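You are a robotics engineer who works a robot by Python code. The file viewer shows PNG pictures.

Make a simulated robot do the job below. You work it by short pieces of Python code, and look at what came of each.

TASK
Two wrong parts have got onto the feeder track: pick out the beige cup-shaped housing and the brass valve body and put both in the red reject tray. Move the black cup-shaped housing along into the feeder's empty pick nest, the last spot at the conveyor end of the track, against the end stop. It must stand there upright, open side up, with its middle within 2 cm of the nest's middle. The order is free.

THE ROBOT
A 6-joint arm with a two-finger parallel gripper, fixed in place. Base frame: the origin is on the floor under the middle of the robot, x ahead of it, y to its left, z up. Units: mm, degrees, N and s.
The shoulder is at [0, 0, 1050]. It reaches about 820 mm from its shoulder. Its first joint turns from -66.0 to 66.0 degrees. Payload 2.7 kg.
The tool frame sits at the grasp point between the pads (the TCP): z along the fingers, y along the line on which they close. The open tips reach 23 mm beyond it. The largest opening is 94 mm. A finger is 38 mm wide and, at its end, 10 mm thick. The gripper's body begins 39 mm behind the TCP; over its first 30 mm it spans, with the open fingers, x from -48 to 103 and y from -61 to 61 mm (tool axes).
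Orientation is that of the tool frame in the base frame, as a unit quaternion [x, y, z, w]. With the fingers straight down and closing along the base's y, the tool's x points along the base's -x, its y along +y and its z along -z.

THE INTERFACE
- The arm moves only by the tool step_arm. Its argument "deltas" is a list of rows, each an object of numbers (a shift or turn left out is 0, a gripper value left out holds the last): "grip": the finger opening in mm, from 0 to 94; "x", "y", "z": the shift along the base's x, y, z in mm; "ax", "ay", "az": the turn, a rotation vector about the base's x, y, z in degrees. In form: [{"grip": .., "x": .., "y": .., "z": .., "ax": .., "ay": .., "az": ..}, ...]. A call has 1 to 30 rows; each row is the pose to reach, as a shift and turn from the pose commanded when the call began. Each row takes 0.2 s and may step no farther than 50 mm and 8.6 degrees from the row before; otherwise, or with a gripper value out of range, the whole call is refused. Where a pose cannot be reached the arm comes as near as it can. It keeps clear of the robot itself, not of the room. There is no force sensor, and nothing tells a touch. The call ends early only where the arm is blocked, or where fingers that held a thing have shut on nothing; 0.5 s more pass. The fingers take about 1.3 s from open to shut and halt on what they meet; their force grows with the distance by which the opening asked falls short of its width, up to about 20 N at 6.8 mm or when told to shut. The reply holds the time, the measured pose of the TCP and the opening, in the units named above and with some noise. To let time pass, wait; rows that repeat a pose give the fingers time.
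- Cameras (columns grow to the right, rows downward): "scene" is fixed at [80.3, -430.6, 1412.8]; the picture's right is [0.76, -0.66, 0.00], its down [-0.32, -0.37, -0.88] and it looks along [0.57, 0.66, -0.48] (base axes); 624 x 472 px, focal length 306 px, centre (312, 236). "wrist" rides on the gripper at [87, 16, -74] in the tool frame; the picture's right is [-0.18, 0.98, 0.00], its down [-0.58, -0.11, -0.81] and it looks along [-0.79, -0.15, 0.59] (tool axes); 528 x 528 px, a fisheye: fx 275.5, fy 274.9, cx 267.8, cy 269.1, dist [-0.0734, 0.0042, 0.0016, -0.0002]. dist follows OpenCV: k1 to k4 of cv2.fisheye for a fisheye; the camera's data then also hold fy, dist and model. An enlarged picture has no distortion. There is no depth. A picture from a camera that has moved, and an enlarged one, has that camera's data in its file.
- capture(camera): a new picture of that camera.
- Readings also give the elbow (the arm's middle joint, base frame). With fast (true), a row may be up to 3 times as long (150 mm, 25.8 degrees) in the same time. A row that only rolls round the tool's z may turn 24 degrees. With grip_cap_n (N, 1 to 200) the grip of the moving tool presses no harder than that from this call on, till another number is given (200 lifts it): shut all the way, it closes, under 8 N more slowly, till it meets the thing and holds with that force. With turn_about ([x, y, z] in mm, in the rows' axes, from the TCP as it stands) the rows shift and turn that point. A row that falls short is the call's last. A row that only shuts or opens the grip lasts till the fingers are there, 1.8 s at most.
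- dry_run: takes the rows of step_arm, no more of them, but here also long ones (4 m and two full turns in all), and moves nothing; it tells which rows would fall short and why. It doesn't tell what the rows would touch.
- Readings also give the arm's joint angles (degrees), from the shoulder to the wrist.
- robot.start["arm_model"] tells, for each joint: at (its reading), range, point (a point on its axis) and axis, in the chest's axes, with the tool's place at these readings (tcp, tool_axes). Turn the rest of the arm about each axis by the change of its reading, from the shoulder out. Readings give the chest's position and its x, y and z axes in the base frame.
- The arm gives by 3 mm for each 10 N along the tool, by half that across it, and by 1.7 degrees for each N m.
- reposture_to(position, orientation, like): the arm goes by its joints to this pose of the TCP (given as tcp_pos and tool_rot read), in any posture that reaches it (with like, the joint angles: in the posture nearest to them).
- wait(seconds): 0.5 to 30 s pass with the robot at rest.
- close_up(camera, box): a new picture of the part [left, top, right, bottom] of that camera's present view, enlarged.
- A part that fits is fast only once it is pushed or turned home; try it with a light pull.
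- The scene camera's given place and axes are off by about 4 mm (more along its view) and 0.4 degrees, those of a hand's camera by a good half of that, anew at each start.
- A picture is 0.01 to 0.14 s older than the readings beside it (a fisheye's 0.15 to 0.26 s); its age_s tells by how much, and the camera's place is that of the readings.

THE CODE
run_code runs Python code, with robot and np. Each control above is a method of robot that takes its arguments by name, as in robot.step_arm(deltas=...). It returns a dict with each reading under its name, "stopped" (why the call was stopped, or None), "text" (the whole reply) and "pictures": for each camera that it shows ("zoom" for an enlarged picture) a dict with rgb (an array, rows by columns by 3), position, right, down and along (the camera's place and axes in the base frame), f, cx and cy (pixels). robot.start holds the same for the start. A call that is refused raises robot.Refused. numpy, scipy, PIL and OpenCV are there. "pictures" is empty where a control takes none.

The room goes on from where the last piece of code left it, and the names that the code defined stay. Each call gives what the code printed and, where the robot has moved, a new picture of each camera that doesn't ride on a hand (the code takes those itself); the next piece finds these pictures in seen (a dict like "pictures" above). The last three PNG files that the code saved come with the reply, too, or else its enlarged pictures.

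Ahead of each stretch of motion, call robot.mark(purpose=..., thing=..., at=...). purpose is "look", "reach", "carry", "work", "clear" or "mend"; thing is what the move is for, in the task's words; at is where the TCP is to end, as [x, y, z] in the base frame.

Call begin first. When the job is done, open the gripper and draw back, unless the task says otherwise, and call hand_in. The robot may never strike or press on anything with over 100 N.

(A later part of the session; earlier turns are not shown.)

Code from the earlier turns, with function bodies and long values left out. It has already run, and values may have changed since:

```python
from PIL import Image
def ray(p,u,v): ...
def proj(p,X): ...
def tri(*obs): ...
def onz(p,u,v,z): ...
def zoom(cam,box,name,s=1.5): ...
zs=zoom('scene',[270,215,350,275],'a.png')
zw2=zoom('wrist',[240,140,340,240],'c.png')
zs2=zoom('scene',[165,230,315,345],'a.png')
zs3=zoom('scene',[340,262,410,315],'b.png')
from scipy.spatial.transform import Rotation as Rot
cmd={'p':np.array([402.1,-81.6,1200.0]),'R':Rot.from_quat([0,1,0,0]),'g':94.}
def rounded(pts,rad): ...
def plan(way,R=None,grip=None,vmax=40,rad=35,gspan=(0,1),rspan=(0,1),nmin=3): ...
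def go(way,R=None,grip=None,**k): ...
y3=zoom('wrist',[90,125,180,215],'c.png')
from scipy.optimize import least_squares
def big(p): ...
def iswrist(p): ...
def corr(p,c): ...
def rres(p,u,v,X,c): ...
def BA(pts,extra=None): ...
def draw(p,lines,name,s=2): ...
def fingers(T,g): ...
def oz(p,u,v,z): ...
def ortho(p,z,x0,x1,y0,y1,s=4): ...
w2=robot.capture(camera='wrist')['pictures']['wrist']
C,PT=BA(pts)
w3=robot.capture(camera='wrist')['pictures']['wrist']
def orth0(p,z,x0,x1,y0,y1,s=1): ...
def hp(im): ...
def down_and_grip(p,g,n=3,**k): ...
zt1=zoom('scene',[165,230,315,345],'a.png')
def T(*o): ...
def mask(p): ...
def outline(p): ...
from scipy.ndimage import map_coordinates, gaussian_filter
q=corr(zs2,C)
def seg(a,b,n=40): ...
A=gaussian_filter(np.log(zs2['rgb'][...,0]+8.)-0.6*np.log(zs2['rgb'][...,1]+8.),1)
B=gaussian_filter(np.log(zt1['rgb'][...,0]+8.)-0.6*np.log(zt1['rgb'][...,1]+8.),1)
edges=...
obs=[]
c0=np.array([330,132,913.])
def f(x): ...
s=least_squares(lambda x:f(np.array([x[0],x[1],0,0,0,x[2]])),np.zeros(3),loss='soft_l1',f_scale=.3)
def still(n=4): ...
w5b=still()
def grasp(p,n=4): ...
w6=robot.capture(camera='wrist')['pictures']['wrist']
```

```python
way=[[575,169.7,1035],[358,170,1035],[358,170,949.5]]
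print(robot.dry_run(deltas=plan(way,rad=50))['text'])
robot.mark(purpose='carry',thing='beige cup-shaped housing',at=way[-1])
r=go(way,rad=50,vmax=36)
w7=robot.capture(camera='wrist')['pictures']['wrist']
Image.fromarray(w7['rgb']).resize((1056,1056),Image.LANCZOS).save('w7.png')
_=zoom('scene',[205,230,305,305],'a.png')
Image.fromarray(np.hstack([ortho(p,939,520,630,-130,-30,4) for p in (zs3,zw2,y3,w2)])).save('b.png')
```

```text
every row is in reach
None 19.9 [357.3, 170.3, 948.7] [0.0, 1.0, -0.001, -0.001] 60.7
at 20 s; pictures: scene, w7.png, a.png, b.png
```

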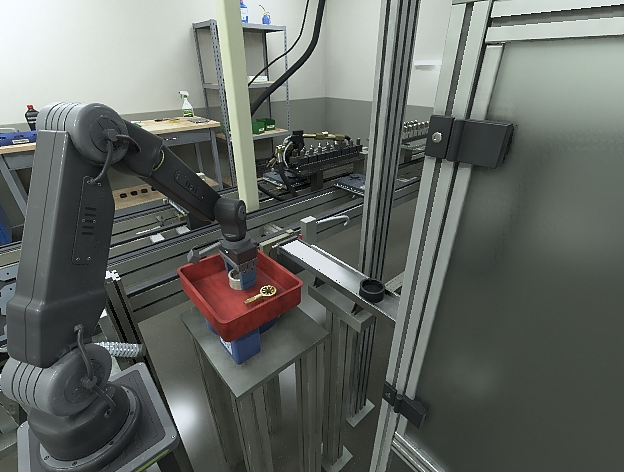

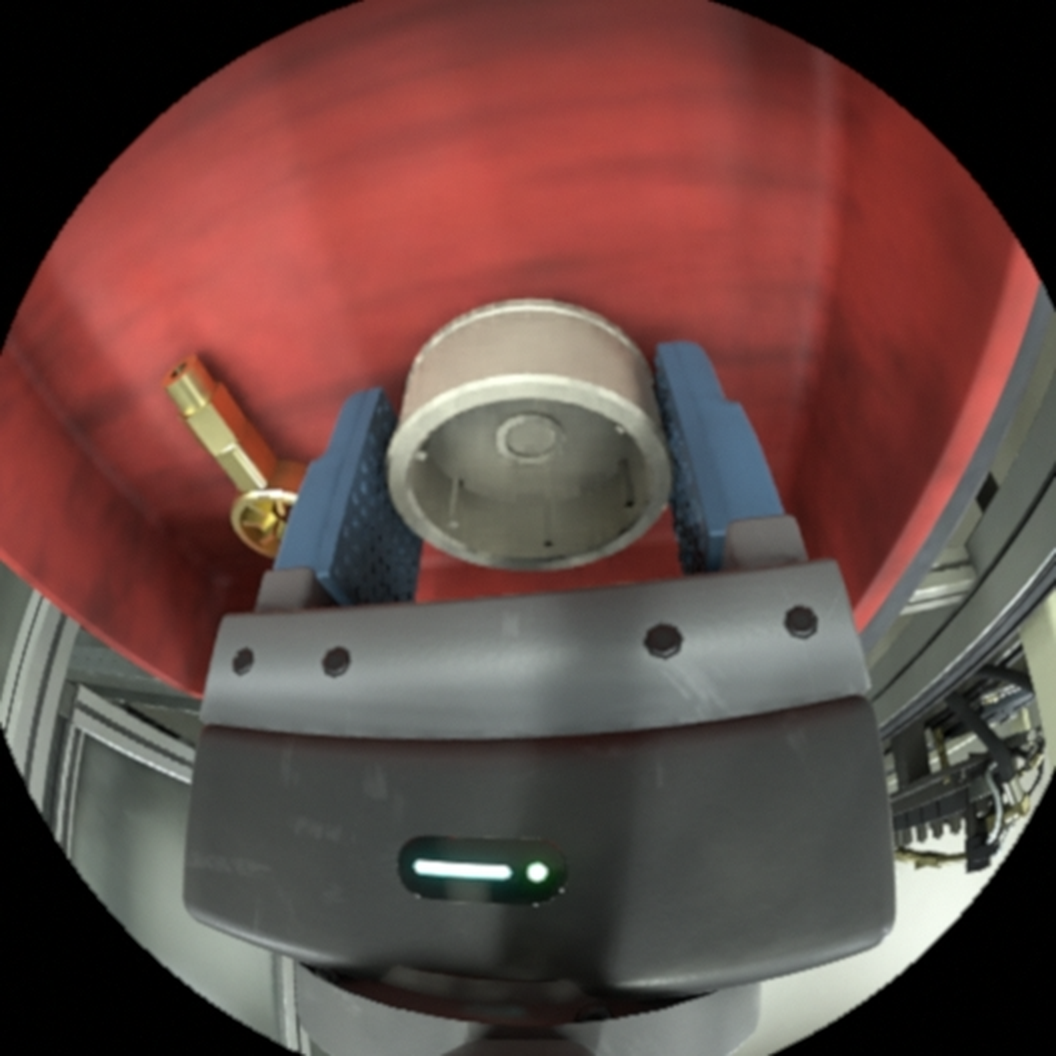

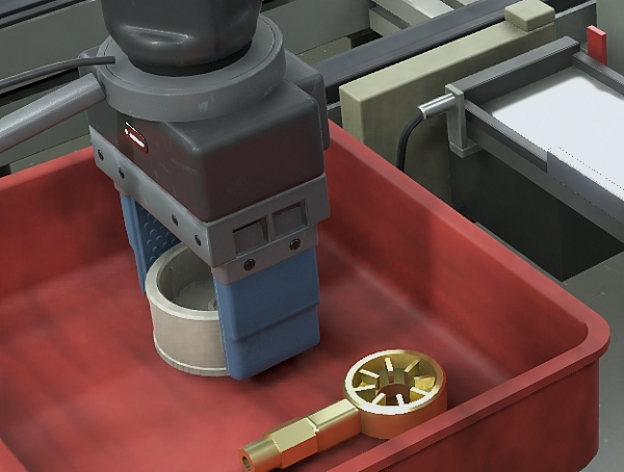

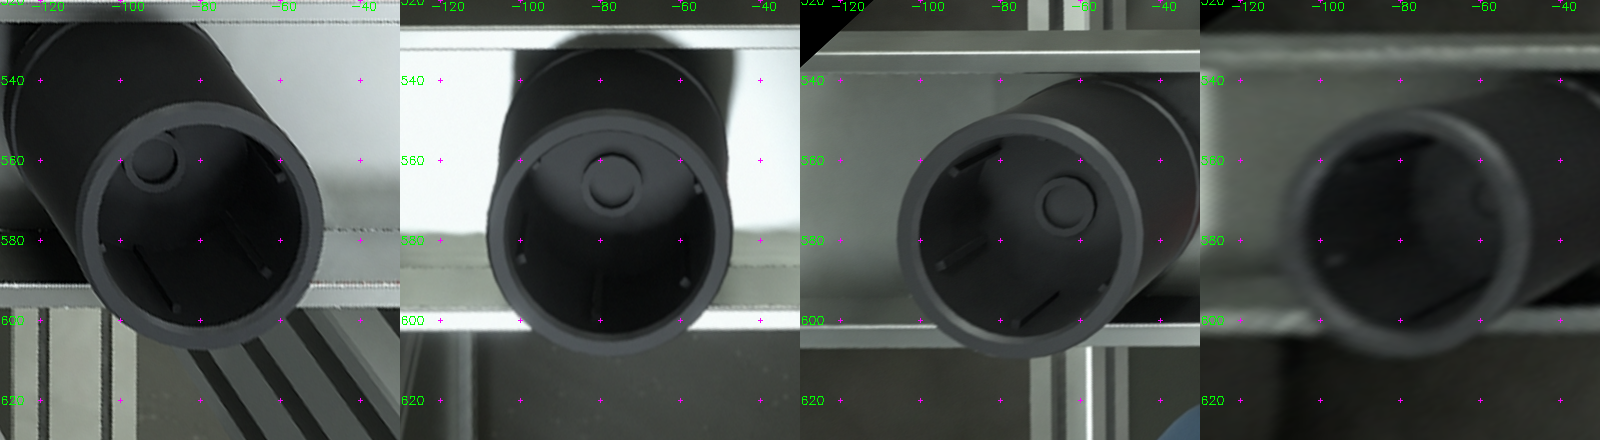

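```python
robot.mark(purpose='clear',thing='beige cup-shaped housing',at=[358,170,949.5])
r=robot.step_arm(deltas=[dict(grip=78)]);print(r['tcp_pos'],r['finger_gap'])
way=[[358,170,1035],[578,-77.5,1035],[578,-77.5,985]]
print(robot.dry_run(deltas=plan(way,rad=[50,45],vmax=45))['text'])
robot.mark(purpose='reach',thing='black cup-shaped housing',at=[578,-77.5,948])
r=go(way,rad=[50,45],vmax=45)
w8=robot.capture(camera='wrist')['pictures']['wrist']
Image.fromarray(w8['rgb']).resize((1056,1056),Image.LANCZOS).save('w8.png')
Image.fromarray(np.hstack([ortho(w8,z,520,630,-130,-30,4) for z in (938.5,921,909)])).save('b.png')
zn=zoom('scene',[262,218,322,263],'a.png')
```

```text
[357.3, 170.3, 948.6] 77.9
every row is in reach
None 24.2 [576.9, -78.0, 985.5] [0.0, 1.0, -0.001, -0.002] 77.9
at 24 s; pictures: scene, w8.png, b.png, a.png
```

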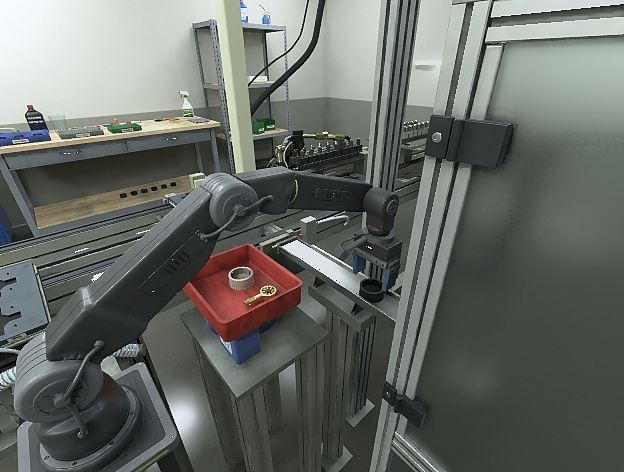

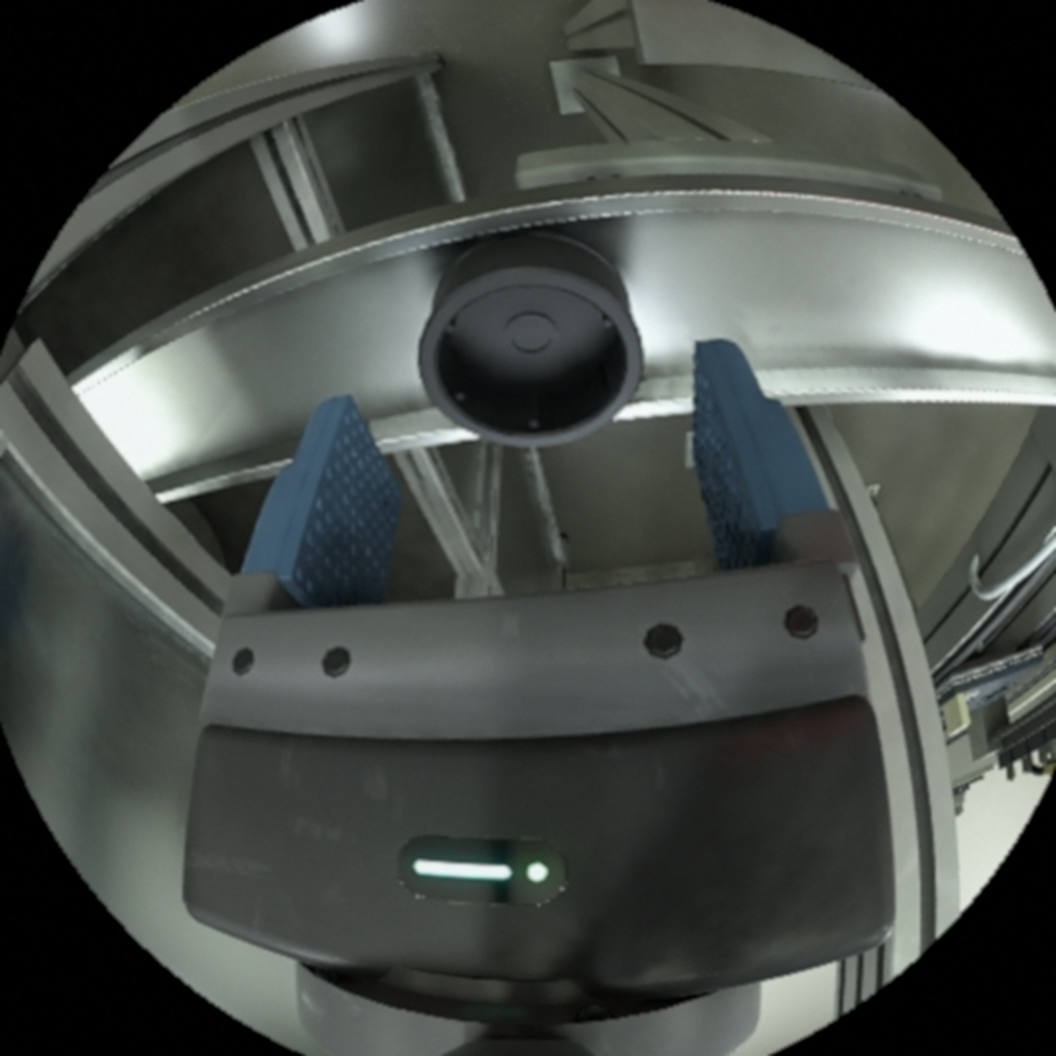

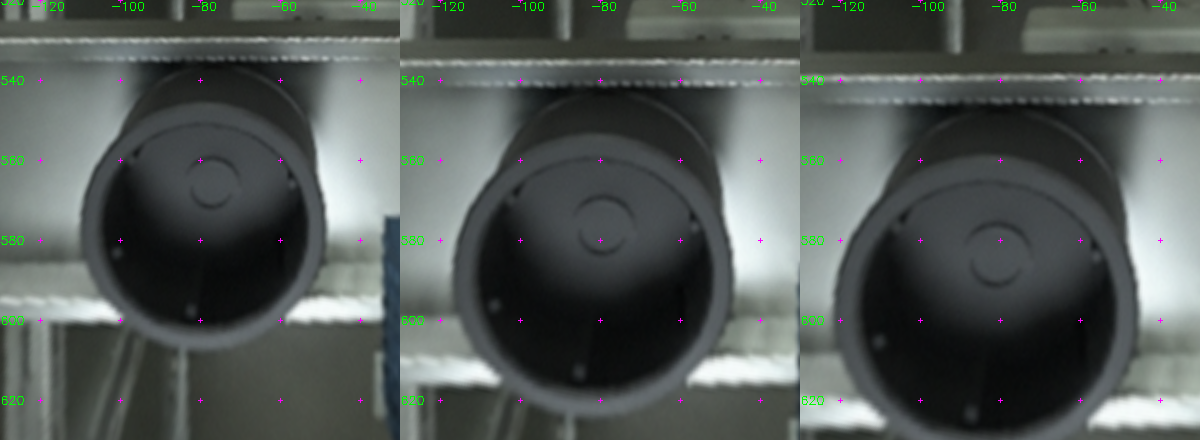

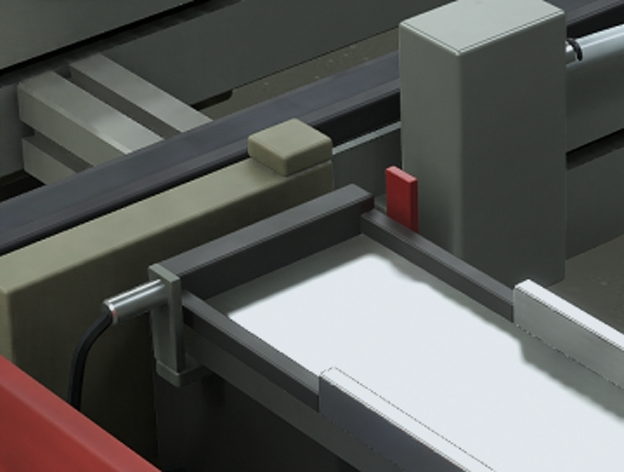

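```python
robot.mark(purpose='reach',thing='black cup-shaped housing',at=[577.5,-78.3,948])
r=grasp([577.5,-78.3,948]);zg0=r['tcp_pos'][2]
assert 57<r['finger_gap']<64
w9=robot.capture(camera='wrist')['pictures']['wrist']
robot.mark(purpose='carry',thing='black cup-shaped housing',at=[575.5,225,948])
r=go([[577.5,-78.3,975],[575.5,222,975],[575.5,222,960]],rad=[18,15],vmax=42)
w10=robot.capture(camera='wrist')['pictures']['wrist']
Image.fromarray(np.hstack([w9['rgb'],w10['rgb']])).resize((1584,792),Image.LANCZOS).save('w10.png')
dz=r['tcp_pos'][2]-zg0
Image.fromarray(np.vstack([ortho(w10,z,520,630,150,300,4) for z in (938.5+dz,921,915)])).save('b.png')
zn=zoom('scene',[262,218,322,263],'a.png')
```

```text
None 26.5 [577.5, -77.9, 948.0] [0.0, 1.0, -0.001, -0.002] 58.9
None 29.5 [574.2, 221.5, 959.8] [0.0, 1.0, -0.001, -0.002] 58.9
at 30 s; pictures: scene, w10.png, b.png, a.png
```

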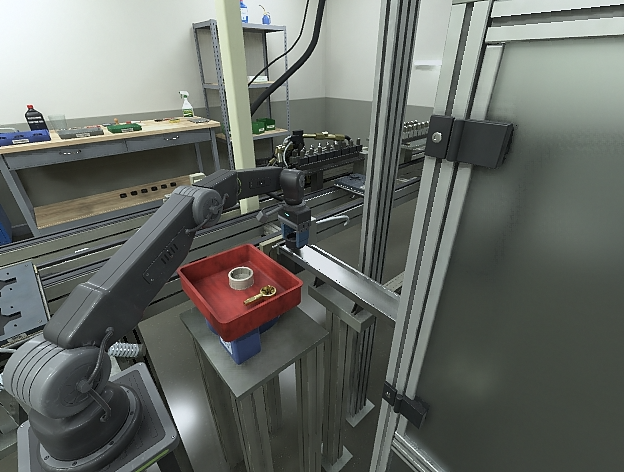

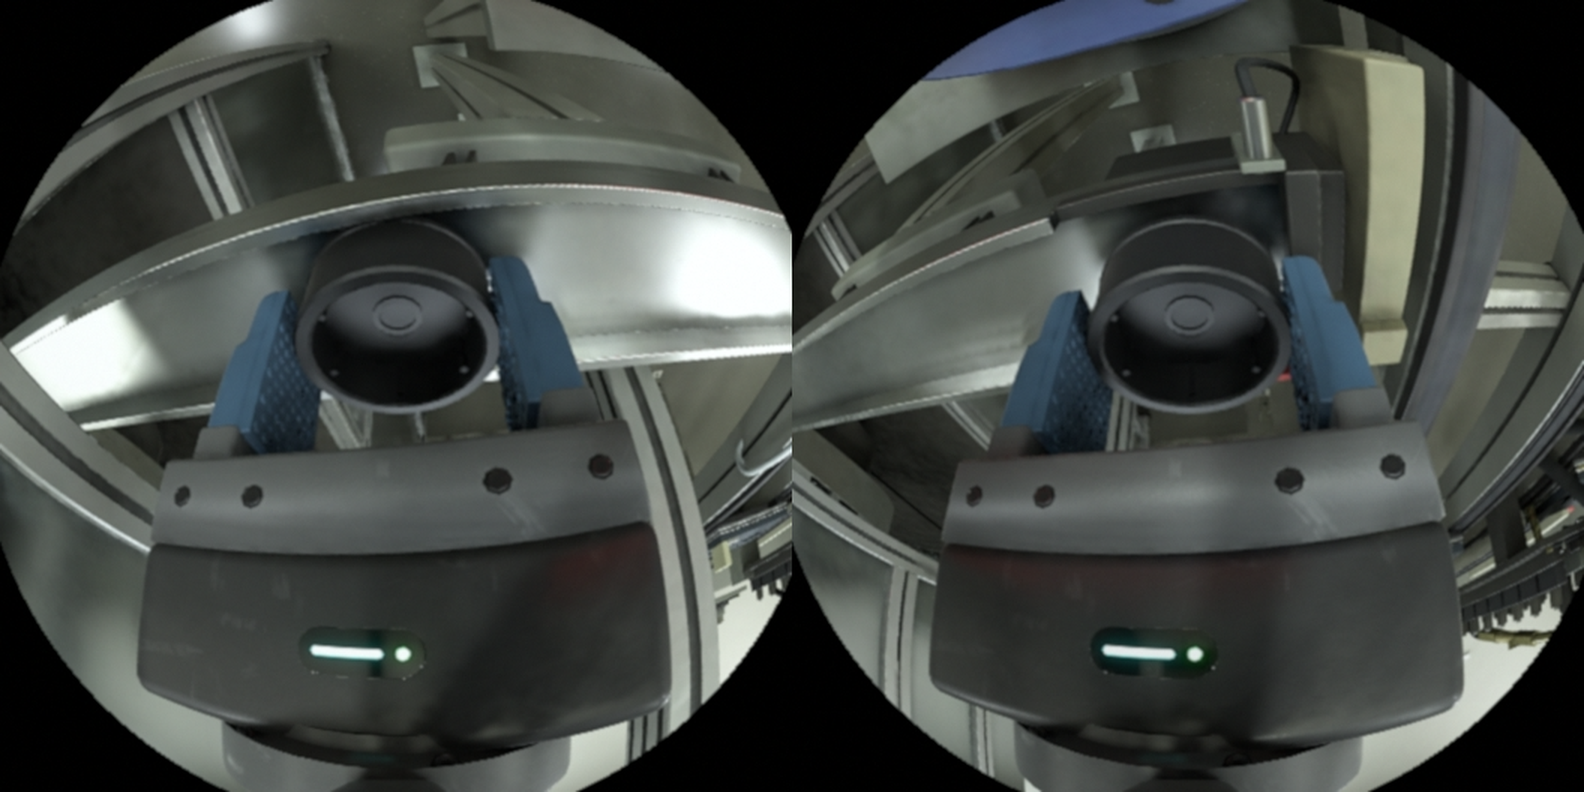

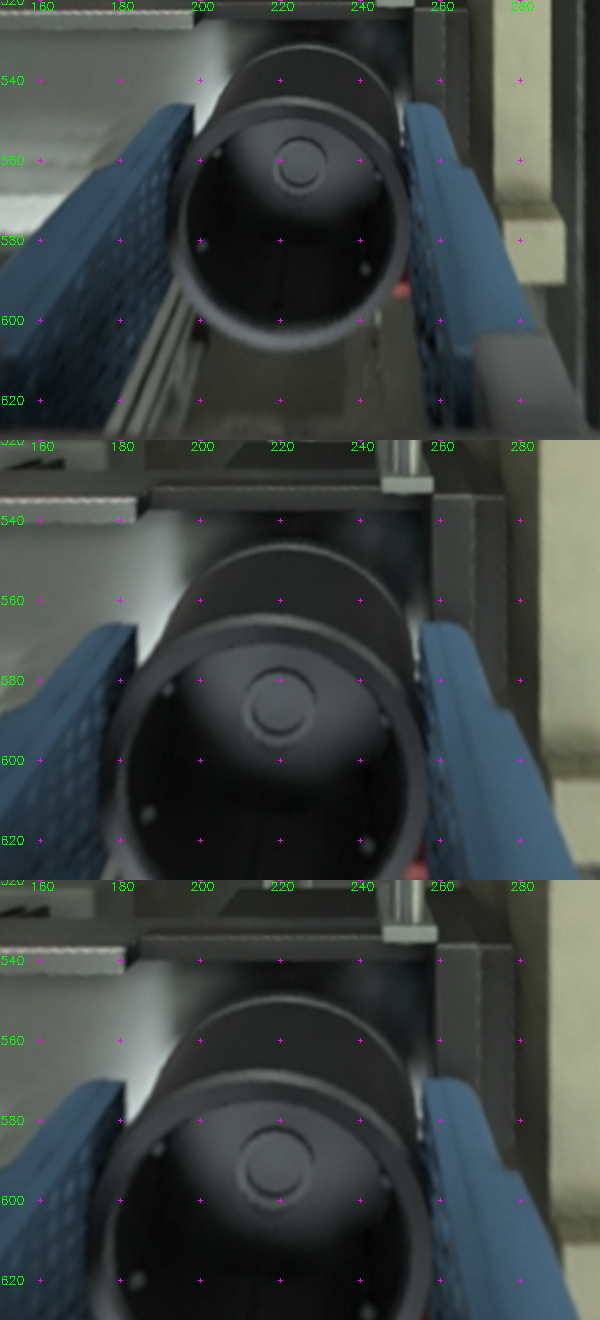

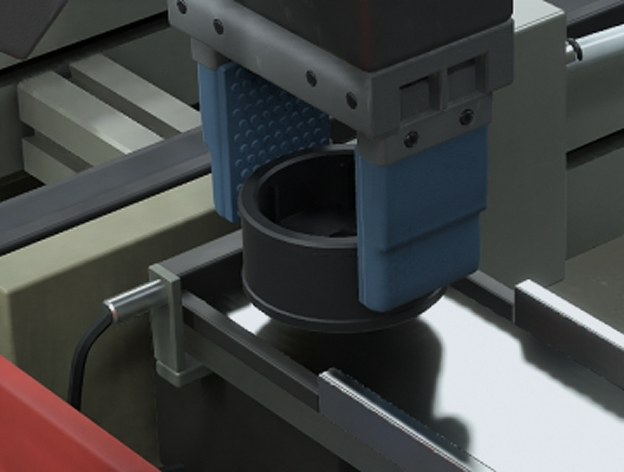

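```python
robot.mark(purpose='carry',thing='black cup-shaped housing',at=[575.3,226.5,948.3])
r=go([[575.3,224,948.8],[575.3,226.5,948.3]],rad=2,nmin=5)
w11=robot.capture(camera='wrist')['pictures']['wrist']
x2=zoom('wrist',[200,90,380,270],'c.png')
Image.fromarray(np.vstack([ortho(w11,z,520,630,150,300,4) for z in (938.5,921,912)])).save('b.png')
zn=zoom('scene',[262,218,322,263],'a.png')
```

```text
None 30.8 [575.5, 226.7, 946.7] [0.0, 1.0, -0.001, -0.002] 58.9
at 31 s; pictures: scene, c.png, b.png, a.png
```

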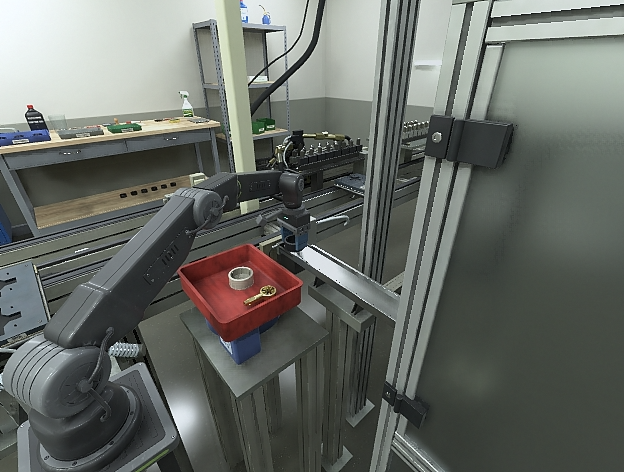

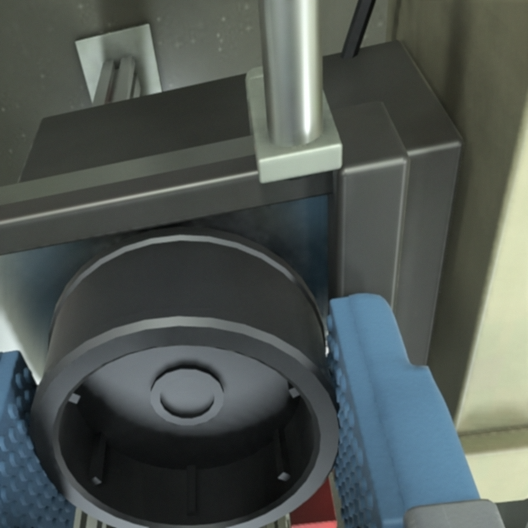

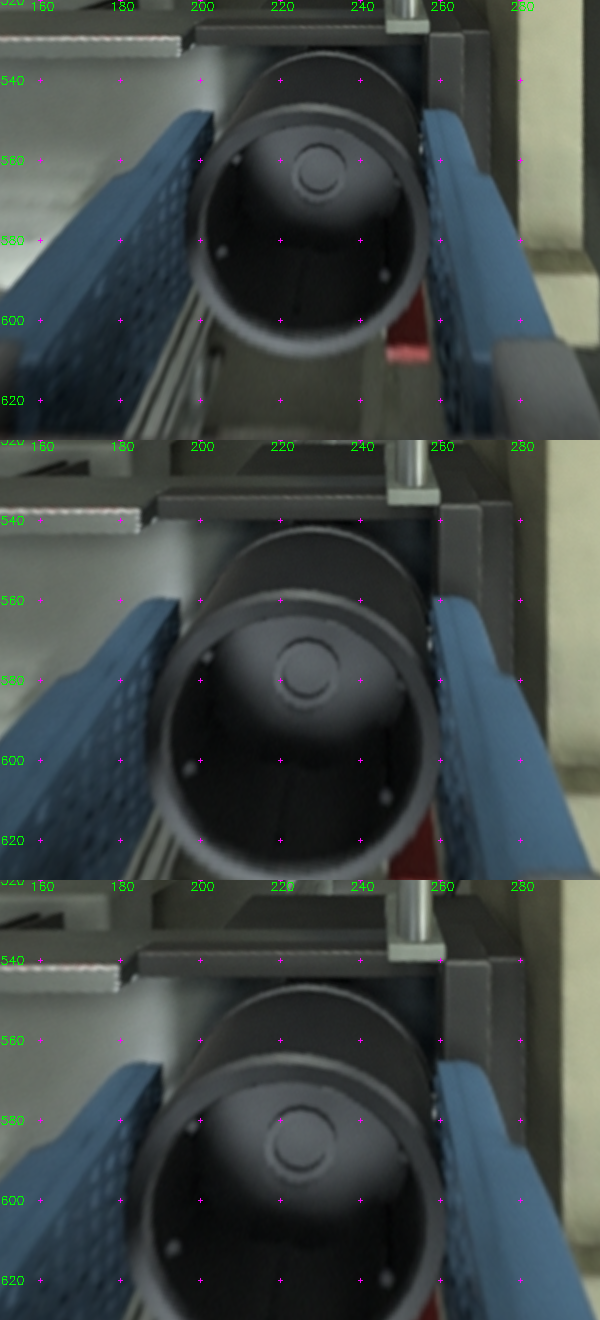

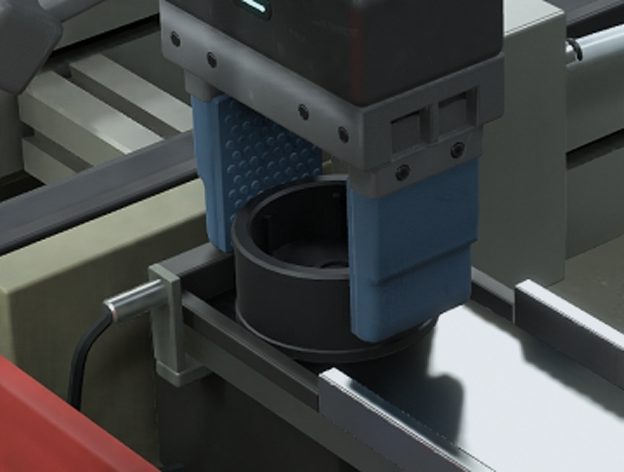

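```python
robot.mark(purpose='clear',thing='black cup-shaped housing',at=[555,215,1090])
r=robot.step_arm(deltas=[dict(grip=76)]);print(r['tcp_pos'],r['finger_gap'])
r=go([[575.3,226.5,1020],[555,215,1090]],rad=35,grip=94,gspan=(.25,1))
w12=robot.capture(camera='wrist')['pictures']['wrist']
Image.fromarray(np.vstack([ortho(w12,z,520,630,150,300,4) for z in (938.5,921)])).save('b.png')
zn=zoom('scene',[262,218,322,263],'a.png')
zt2=zoom('scene',[165,230,315,345],'c.png')
```

```text
[575.4, 226.8, 946.8] 76.5
None 33.2 [556.6, 215.8, 1090.6] [0.0, 1.0, -0.001, -0.001] 94.1
at 33 s; pictures: scene, b.png, a.png, c.png
```

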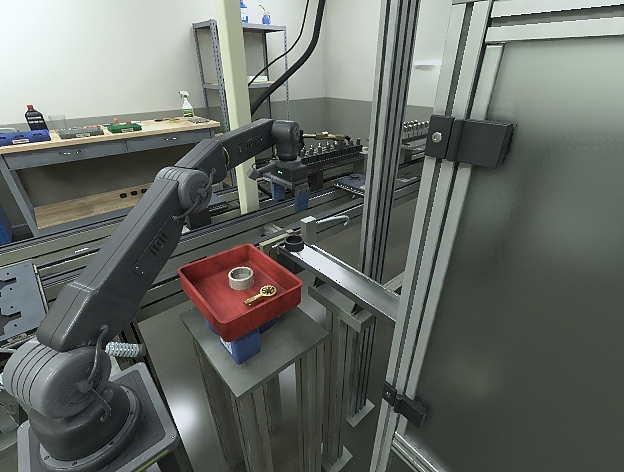

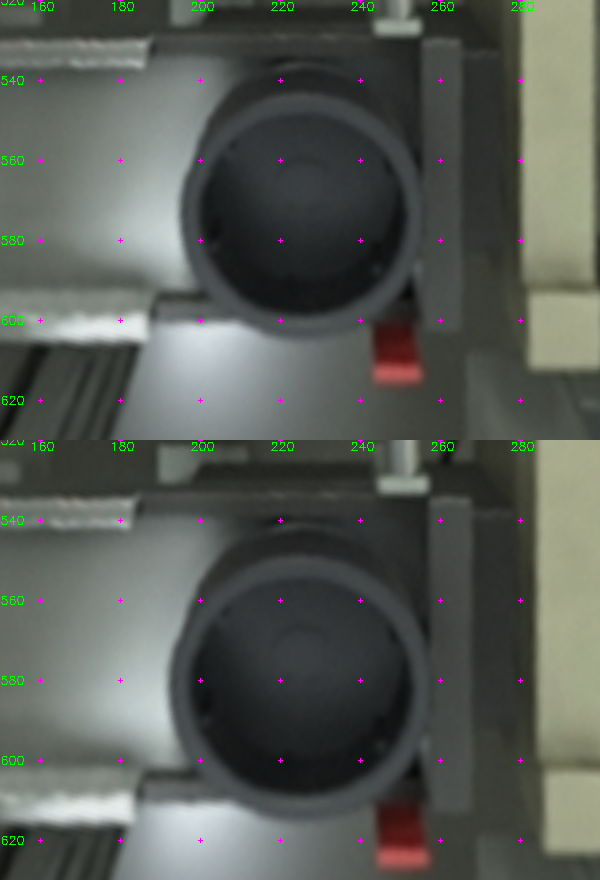

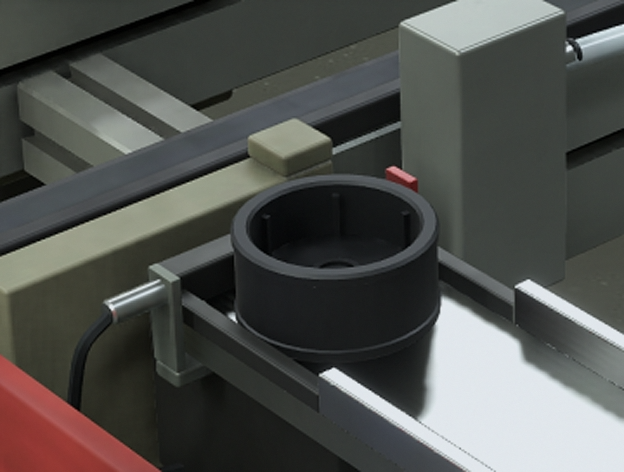

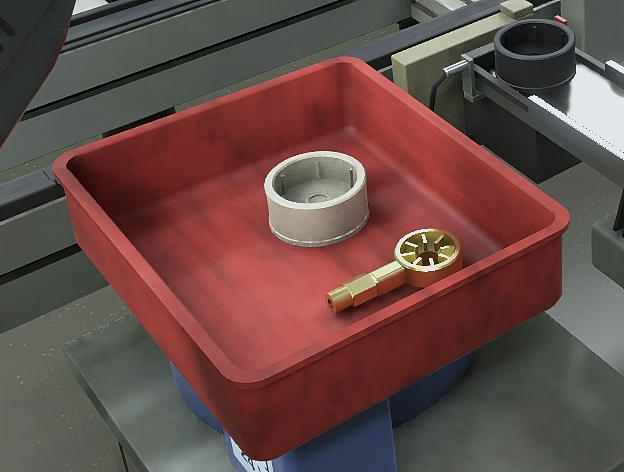

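Request:
hand_in()

```text
Handed in.
```

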